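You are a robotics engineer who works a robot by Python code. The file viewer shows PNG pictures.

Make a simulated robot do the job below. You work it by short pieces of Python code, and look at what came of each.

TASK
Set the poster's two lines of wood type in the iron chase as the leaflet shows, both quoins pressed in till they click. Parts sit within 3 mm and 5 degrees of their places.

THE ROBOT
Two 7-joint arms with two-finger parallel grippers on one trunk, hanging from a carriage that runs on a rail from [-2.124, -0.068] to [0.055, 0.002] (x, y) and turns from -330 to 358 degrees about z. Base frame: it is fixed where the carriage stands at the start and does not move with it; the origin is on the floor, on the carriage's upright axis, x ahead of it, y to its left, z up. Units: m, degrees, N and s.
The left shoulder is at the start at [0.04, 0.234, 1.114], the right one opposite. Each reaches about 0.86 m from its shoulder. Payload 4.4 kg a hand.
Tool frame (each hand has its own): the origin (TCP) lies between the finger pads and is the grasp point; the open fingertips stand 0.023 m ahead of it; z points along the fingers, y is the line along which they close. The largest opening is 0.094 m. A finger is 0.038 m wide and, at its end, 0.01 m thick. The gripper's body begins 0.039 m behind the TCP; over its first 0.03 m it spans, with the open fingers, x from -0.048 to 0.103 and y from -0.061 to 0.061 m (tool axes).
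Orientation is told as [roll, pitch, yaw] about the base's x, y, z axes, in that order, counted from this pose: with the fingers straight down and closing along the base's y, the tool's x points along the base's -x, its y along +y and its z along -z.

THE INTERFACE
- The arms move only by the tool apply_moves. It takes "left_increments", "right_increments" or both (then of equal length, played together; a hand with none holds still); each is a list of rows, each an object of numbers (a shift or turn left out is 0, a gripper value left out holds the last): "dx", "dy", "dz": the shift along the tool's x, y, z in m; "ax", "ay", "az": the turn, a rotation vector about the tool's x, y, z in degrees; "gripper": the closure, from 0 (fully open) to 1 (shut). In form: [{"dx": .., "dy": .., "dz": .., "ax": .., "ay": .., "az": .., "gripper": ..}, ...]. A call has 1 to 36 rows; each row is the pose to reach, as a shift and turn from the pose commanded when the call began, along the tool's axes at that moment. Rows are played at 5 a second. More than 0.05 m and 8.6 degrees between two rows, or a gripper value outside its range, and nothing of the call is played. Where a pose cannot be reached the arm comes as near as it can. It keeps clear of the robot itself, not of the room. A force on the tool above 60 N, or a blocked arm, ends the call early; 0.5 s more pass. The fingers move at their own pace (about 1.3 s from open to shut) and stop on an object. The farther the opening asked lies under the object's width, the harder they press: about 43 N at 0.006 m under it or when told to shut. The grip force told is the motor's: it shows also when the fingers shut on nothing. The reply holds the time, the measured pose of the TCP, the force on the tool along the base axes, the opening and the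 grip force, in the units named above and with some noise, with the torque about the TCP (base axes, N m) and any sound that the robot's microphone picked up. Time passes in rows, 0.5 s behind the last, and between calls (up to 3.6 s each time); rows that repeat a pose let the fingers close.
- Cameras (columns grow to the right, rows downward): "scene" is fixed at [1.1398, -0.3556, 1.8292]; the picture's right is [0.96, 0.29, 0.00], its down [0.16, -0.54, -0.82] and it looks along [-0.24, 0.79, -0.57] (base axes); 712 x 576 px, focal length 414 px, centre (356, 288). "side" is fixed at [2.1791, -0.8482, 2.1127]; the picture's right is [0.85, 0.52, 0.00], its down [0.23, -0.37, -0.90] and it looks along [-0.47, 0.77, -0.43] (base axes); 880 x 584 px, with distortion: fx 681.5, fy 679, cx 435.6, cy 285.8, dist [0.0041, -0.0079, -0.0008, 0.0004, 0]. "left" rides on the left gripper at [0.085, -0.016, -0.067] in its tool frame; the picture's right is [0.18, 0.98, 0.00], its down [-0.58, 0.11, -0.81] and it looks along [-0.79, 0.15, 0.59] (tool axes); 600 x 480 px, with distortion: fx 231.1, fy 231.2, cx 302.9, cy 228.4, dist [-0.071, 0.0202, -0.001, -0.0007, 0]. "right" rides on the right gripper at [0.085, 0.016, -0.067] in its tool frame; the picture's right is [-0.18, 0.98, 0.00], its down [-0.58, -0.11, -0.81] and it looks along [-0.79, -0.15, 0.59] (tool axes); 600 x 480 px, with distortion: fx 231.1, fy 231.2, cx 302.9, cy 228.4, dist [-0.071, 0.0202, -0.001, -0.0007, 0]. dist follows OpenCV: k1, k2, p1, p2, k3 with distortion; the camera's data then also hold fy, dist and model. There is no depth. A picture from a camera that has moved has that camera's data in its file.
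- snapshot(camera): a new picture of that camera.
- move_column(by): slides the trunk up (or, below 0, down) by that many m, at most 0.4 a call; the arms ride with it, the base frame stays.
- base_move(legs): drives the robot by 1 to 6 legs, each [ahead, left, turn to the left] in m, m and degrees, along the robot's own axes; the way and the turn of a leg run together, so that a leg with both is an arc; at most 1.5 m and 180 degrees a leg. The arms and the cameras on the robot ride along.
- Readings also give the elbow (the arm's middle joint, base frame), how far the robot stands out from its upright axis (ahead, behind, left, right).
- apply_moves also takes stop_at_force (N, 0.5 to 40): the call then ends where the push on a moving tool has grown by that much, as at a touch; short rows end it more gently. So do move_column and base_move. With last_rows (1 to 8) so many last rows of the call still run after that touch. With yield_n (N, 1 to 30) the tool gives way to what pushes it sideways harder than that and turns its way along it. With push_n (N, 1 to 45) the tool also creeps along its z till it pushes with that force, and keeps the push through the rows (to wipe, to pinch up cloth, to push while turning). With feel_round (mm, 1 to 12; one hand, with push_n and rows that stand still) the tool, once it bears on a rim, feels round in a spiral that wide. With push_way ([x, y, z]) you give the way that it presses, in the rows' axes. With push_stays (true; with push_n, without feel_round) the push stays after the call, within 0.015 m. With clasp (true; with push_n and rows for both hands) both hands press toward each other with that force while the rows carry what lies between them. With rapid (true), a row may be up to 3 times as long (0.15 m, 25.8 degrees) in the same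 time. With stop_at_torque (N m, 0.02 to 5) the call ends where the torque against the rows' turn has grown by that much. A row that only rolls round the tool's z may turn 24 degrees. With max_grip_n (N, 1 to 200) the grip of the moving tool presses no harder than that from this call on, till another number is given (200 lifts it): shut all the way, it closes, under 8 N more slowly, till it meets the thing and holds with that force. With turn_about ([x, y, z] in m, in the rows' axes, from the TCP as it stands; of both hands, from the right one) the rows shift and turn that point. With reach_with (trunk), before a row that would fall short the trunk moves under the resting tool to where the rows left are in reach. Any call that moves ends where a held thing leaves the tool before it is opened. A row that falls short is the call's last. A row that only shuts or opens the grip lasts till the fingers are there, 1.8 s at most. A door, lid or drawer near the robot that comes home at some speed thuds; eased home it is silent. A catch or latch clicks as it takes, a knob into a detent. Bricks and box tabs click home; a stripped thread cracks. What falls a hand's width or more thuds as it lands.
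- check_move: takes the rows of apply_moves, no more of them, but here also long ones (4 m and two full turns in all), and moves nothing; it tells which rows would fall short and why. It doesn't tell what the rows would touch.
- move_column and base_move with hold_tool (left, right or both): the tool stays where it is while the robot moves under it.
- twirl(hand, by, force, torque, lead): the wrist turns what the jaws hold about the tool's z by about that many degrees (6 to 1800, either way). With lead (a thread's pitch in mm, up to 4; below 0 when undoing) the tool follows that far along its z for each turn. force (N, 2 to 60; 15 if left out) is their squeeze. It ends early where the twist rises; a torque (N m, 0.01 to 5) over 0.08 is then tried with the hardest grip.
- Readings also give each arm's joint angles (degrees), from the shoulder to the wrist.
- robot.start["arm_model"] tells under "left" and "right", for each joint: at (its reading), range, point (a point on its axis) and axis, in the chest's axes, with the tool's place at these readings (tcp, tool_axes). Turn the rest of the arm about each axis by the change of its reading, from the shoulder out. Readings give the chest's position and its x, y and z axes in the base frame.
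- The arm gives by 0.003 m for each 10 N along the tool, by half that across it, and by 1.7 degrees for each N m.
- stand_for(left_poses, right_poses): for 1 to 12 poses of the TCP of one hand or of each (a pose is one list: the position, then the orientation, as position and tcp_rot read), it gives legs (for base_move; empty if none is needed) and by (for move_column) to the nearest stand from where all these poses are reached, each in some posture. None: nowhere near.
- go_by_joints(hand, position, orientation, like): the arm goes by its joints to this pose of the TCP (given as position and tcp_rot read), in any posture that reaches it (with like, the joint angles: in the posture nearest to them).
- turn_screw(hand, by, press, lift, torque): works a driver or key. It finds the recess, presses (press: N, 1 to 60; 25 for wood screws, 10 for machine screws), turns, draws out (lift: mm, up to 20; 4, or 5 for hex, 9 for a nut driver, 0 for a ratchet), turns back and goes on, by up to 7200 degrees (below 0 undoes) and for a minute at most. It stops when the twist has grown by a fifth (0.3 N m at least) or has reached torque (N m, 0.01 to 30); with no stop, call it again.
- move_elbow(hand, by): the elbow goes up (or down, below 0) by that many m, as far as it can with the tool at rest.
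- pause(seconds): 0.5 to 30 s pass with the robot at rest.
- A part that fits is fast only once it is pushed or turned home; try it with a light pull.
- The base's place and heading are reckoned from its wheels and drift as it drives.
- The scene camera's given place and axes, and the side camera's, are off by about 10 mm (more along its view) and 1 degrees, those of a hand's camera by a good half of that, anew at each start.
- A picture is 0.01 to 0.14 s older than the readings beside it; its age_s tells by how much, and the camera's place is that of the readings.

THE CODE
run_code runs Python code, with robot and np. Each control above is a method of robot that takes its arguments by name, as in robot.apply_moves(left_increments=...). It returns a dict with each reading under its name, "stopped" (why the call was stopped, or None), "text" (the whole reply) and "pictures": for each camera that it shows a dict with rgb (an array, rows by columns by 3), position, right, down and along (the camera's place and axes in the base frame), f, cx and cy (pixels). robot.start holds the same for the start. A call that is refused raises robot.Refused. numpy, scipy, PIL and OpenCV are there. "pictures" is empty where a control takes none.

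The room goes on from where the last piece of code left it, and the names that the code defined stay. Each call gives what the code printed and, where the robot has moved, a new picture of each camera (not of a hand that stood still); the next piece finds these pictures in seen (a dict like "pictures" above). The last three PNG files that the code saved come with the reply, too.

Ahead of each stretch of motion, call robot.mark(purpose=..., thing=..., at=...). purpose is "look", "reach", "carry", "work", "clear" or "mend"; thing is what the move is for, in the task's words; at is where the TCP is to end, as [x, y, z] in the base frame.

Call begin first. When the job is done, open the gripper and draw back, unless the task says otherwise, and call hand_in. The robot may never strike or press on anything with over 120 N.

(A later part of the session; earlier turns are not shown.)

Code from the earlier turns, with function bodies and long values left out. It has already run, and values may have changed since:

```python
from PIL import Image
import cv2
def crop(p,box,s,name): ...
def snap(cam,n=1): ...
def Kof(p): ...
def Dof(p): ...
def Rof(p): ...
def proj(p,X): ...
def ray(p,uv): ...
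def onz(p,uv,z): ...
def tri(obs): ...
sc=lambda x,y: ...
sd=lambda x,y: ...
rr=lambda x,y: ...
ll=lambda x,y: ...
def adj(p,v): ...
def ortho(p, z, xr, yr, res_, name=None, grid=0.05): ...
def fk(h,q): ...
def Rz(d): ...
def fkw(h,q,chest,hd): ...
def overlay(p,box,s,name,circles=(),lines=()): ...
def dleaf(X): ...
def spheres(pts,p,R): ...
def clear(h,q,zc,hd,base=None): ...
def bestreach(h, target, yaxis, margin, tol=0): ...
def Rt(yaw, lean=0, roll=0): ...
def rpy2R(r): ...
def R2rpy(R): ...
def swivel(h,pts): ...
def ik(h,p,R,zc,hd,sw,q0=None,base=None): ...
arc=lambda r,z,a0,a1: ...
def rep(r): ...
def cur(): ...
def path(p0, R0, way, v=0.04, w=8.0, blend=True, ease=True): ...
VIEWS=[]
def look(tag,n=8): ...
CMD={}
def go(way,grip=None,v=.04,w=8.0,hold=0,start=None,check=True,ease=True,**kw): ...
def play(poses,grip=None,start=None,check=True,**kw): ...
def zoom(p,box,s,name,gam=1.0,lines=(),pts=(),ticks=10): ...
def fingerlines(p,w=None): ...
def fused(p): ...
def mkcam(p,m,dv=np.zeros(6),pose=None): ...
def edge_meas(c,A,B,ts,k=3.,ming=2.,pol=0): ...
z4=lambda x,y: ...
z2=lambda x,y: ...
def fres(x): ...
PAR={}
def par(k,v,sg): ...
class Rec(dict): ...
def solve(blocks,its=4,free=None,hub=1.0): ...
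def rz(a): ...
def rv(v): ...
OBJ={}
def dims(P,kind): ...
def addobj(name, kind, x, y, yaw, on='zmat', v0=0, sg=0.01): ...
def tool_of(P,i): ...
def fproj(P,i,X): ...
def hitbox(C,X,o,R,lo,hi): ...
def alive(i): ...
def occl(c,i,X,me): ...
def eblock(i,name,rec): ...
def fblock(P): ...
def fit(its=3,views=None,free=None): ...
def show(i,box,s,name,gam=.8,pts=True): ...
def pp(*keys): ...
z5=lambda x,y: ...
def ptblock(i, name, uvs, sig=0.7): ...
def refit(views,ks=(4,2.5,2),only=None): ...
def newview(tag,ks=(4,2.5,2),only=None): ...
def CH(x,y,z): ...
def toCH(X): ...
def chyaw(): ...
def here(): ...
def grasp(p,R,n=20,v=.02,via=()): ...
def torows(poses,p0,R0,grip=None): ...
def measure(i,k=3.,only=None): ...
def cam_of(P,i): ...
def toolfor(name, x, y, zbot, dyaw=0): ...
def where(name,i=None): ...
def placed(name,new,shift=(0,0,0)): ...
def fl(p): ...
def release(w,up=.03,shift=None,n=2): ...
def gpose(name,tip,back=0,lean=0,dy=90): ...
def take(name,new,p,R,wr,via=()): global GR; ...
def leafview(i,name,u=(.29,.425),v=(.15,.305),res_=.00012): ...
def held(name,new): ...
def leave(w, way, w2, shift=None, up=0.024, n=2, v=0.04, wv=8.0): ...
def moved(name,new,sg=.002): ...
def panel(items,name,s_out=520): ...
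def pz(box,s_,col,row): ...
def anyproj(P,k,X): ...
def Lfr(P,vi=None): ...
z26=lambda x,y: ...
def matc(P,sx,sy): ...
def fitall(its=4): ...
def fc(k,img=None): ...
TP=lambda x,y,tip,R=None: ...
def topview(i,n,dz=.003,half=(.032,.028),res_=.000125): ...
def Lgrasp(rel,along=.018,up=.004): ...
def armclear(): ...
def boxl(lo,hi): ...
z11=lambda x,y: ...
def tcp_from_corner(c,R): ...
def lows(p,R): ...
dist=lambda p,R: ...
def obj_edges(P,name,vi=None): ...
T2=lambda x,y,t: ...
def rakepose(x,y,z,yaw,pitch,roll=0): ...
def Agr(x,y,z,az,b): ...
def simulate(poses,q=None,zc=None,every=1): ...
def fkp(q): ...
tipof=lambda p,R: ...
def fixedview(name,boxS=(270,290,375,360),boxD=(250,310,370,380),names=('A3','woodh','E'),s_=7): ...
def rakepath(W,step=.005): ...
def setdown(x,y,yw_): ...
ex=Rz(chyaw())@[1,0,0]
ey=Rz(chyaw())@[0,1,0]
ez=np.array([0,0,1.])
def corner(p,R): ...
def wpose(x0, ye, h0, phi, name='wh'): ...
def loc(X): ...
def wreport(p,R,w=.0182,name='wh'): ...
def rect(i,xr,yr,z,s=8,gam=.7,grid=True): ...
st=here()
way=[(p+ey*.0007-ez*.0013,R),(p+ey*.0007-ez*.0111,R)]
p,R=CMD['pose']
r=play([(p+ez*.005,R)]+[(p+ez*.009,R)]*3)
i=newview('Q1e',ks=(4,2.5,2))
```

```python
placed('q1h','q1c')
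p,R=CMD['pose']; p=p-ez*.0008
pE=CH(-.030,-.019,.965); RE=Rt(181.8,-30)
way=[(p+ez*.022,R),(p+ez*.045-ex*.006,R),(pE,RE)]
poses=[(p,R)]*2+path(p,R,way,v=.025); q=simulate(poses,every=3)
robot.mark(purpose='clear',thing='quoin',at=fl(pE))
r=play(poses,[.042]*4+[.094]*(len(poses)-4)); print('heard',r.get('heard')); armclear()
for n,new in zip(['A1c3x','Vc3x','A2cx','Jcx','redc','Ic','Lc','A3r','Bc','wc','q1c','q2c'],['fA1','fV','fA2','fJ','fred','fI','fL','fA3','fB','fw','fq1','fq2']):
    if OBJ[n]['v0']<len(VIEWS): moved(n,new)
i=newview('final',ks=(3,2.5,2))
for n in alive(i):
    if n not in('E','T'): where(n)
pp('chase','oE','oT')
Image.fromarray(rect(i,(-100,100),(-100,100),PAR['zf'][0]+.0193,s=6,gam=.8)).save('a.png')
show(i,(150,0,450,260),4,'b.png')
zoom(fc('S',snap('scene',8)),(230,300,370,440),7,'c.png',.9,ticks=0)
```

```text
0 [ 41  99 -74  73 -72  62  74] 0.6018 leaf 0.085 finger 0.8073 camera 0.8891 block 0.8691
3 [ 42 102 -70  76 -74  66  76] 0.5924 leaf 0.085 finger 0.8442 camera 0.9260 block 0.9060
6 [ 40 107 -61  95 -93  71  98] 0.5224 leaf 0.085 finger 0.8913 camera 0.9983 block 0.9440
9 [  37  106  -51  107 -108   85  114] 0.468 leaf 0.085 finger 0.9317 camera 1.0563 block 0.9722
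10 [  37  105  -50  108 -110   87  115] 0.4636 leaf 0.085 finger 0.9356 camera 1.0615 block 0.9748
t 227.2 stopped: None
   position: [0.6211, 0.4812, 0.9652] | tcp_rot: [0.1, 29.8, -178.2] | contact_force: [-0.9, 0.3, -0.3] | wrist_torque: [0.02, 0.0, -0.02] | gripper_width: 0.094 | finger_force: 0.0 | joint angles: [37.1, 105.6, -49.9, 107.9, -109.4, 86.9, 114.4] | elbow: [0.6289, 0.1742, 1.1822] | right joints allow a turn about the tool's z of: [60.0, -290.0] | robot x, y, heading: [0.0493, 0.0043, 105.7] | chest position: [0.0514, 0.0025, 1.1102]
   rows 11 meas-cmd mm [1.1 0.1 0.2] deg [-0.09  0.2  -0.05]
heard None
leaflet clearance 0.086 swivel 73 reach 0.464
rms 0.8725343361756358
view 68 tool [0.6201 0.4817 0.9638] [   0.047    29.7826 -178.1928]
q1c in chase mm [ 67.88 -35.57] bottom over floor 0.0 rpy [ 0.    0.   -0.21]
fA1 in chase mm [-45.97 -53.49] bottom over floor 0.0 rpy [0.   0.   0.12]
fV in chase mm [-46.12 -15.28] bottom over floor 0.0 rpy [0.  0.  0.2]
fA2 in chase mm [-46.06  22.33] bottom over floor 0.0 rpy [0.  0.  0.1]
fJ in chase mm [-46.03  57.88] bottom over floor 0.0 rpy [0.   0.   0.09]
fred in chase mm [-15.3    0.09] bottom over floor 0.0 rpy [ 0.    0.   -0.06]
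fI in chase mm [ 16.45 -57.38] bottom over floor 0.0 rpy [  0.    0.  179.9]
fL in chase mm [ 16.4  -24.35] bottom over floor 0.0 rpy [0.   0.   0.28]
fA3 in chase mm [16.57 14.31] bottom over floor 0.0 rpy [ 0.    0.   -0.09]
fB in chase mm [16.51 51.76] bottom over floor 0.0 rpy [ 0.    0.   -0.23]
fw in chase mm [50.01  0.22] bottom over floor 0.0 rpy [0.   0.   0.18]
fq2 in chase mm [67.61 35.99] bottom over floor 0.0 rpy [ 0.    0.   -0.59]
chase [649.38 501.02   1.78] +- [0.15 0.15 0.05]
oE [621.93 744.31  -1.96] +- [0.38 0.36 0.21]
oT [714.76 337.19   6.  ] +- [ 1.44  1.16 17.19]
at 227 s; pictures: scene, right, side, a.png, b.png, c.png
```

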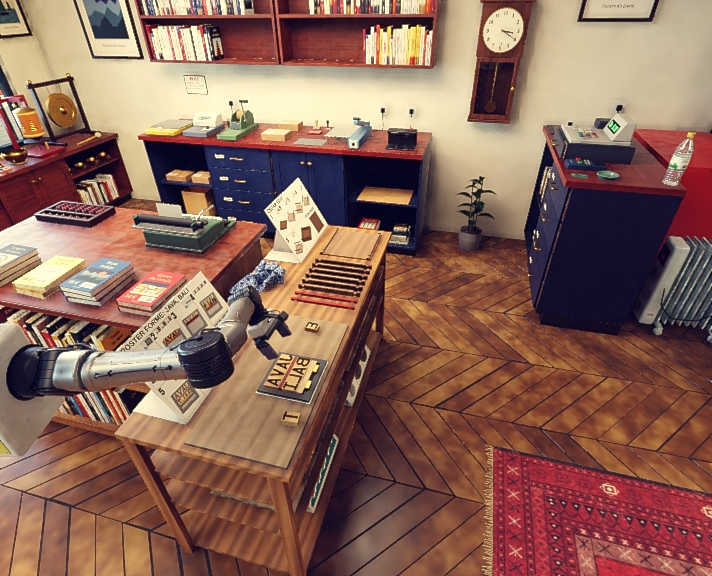

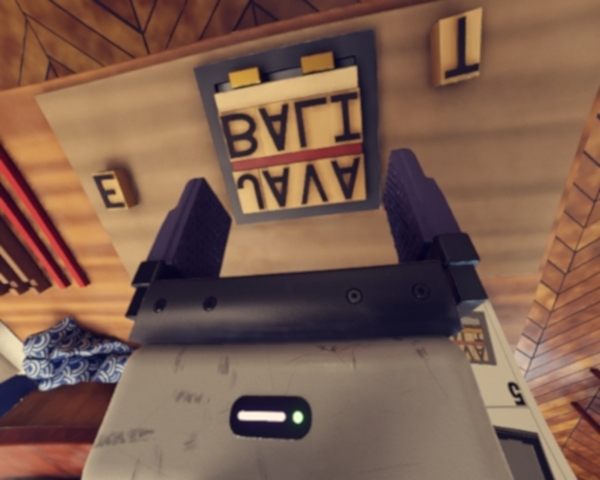

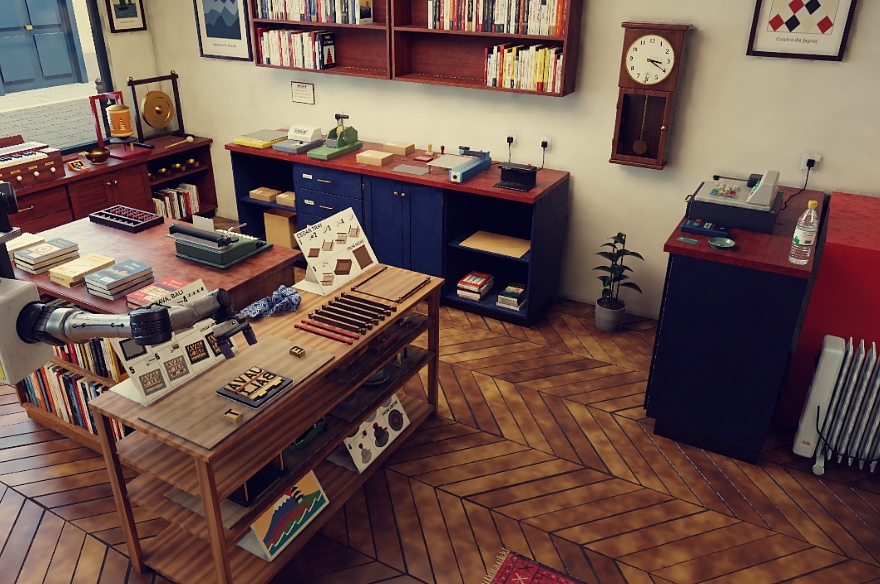

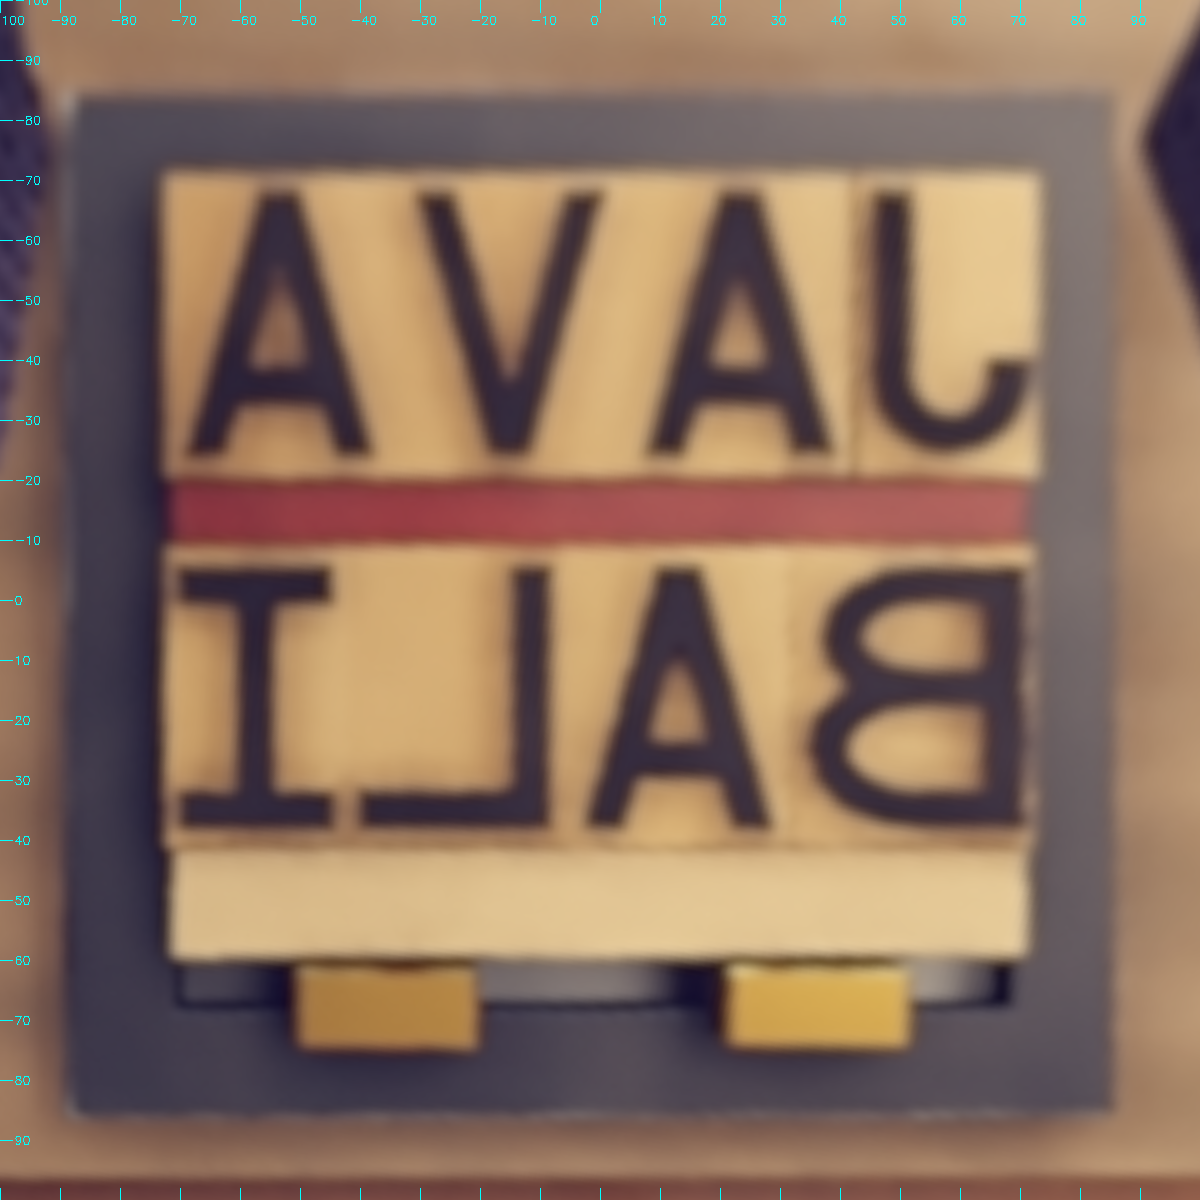

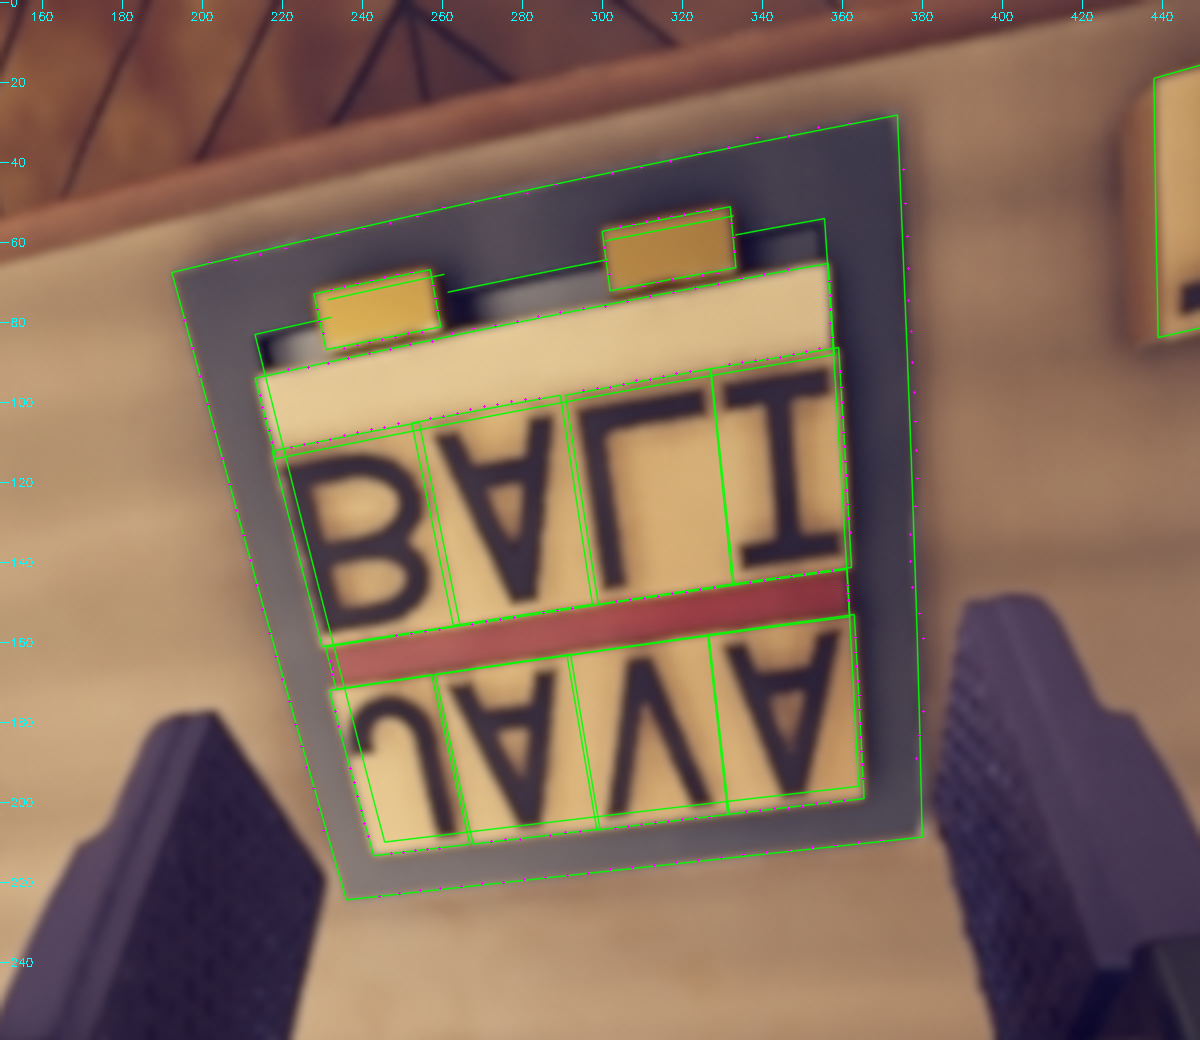

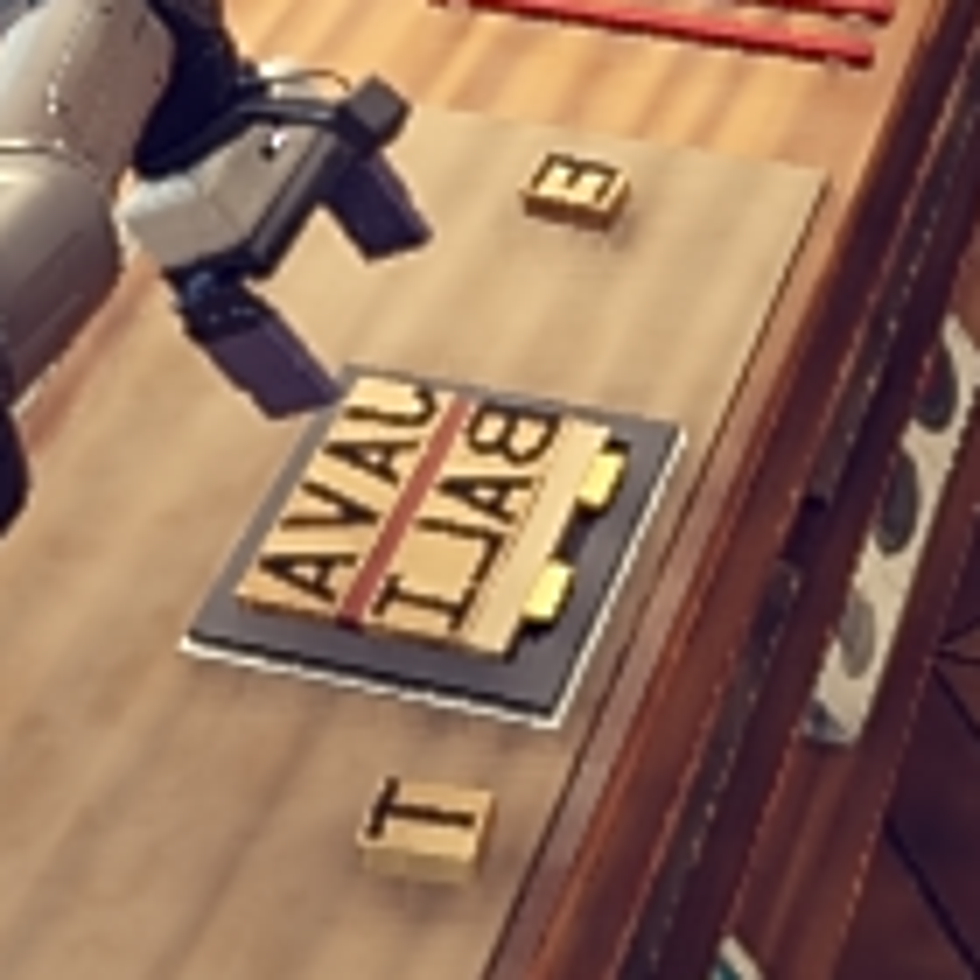

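```python
for cam,nm in (('scene','a.png'),('side','b.png')):
    a=np.asarray(robot.start['pictures'][cam]['rgb'],float); b=np.asarray(snap(cam,6)['rgb'],float)
    d=np.abs(cv2.GaussianBlur(a,(0,0),1)-cv2.GaussianBlur(b,(0,0),1)).max(2)
    o=b.copy(); o[d>28]=o[d>28]*.4+np.array([0,255,0])*.6
    box=(0,160,460,500) if cam=='scene' else (0,180,460,520)
    im=np.hstack([x[box[1]:box[3],box[0]:box[2]] for x in (a,o)]).astype(np.uint8)
    Image.fromarray(im).resize((1840,680),Image.BICUBIC).save(nm)
    print(cam,'changed pixels outside the crop',int((d>28).sum()-(d[box[1]:box[3],box[0]:box[2]]>28).sum()))
```

```text
scene changed pixels outside the crop 639
side changed pixels outside the crop 0
at 227 s; pictures: a.png, b.png
```

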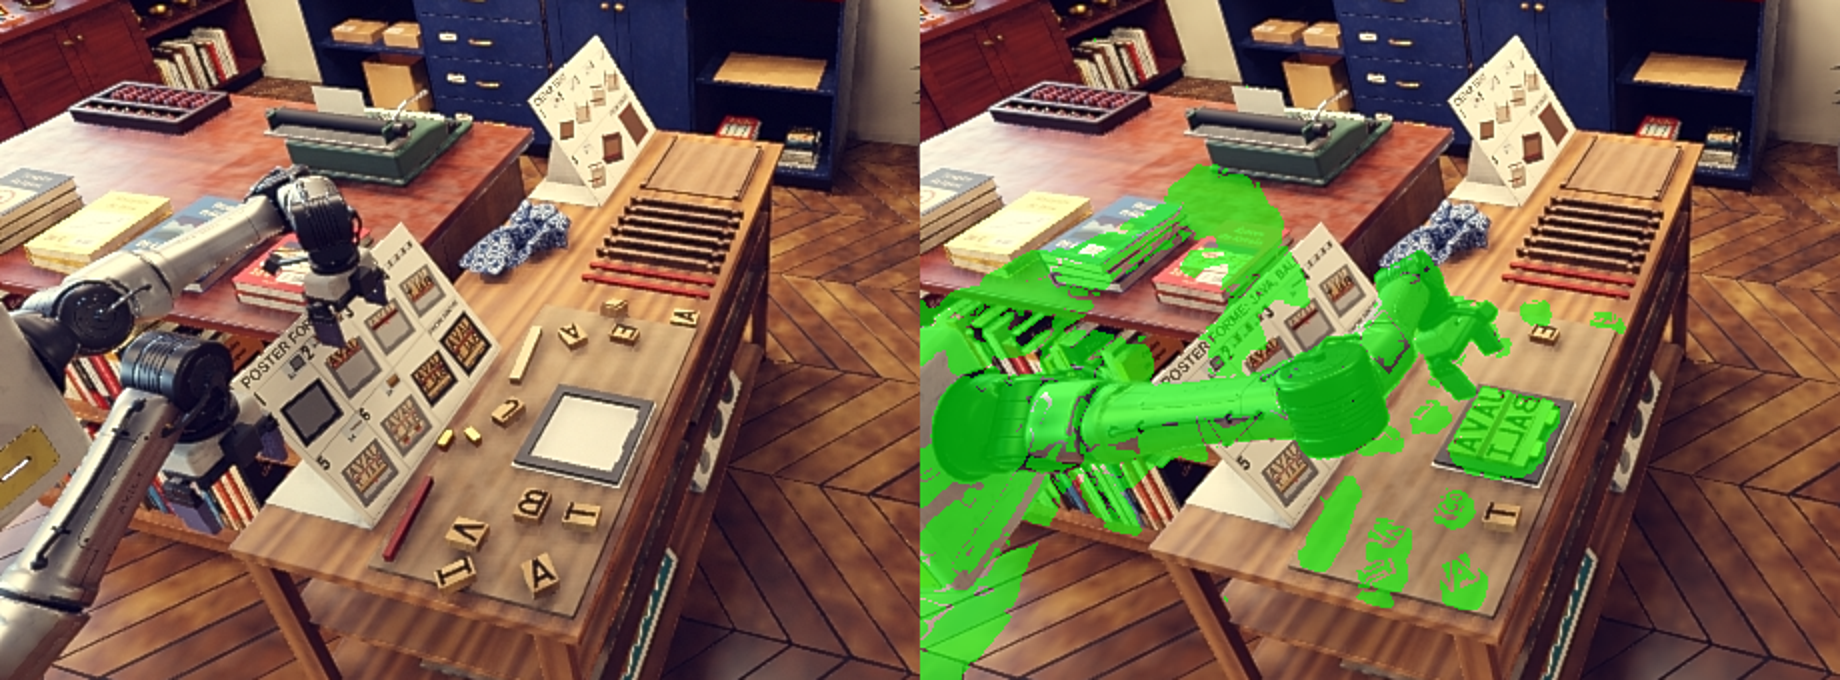

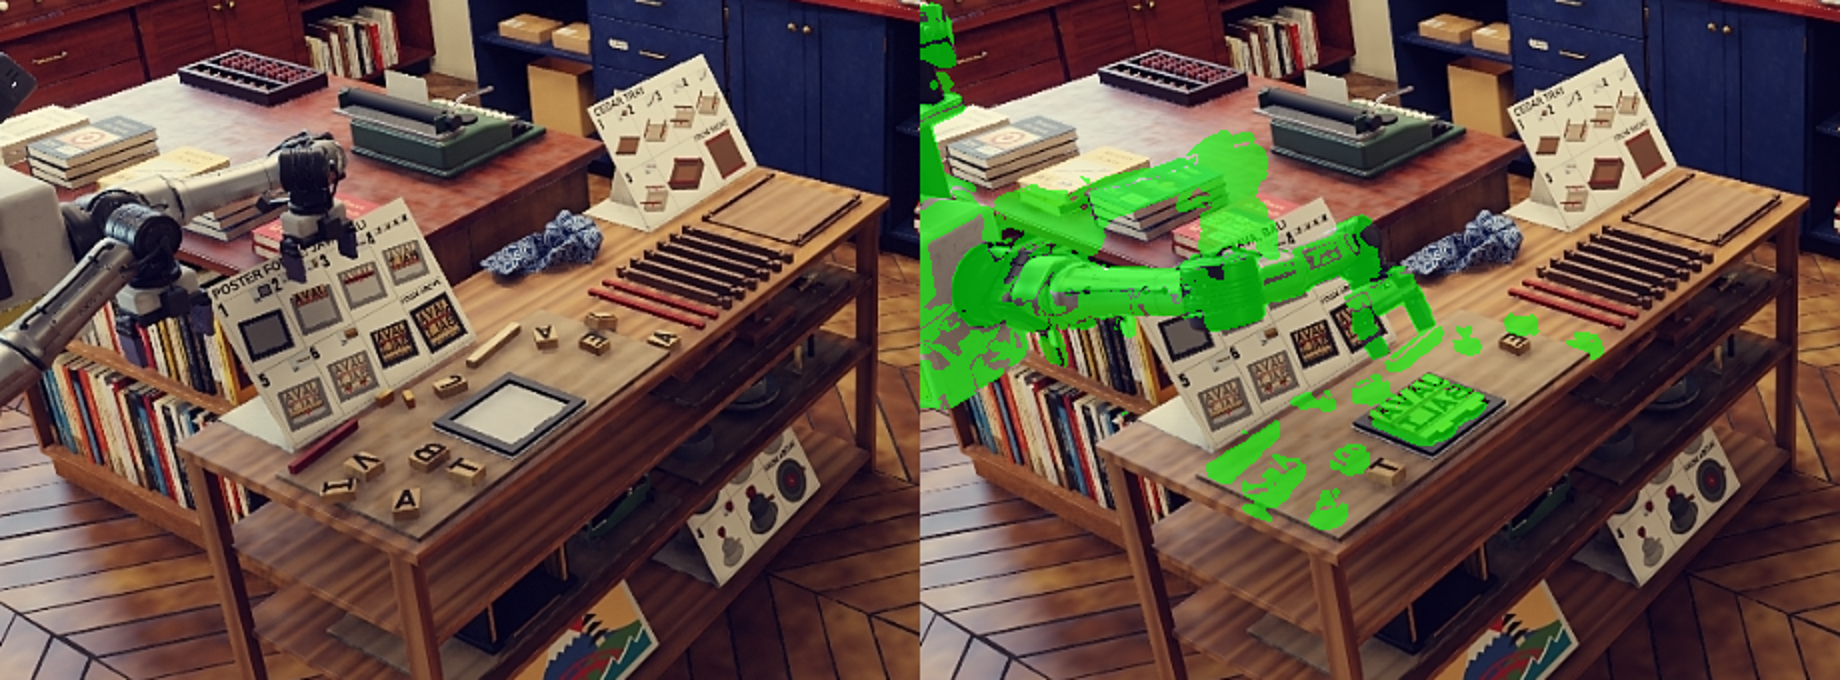

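Request:
hand_in()

```text
Handed in.
```

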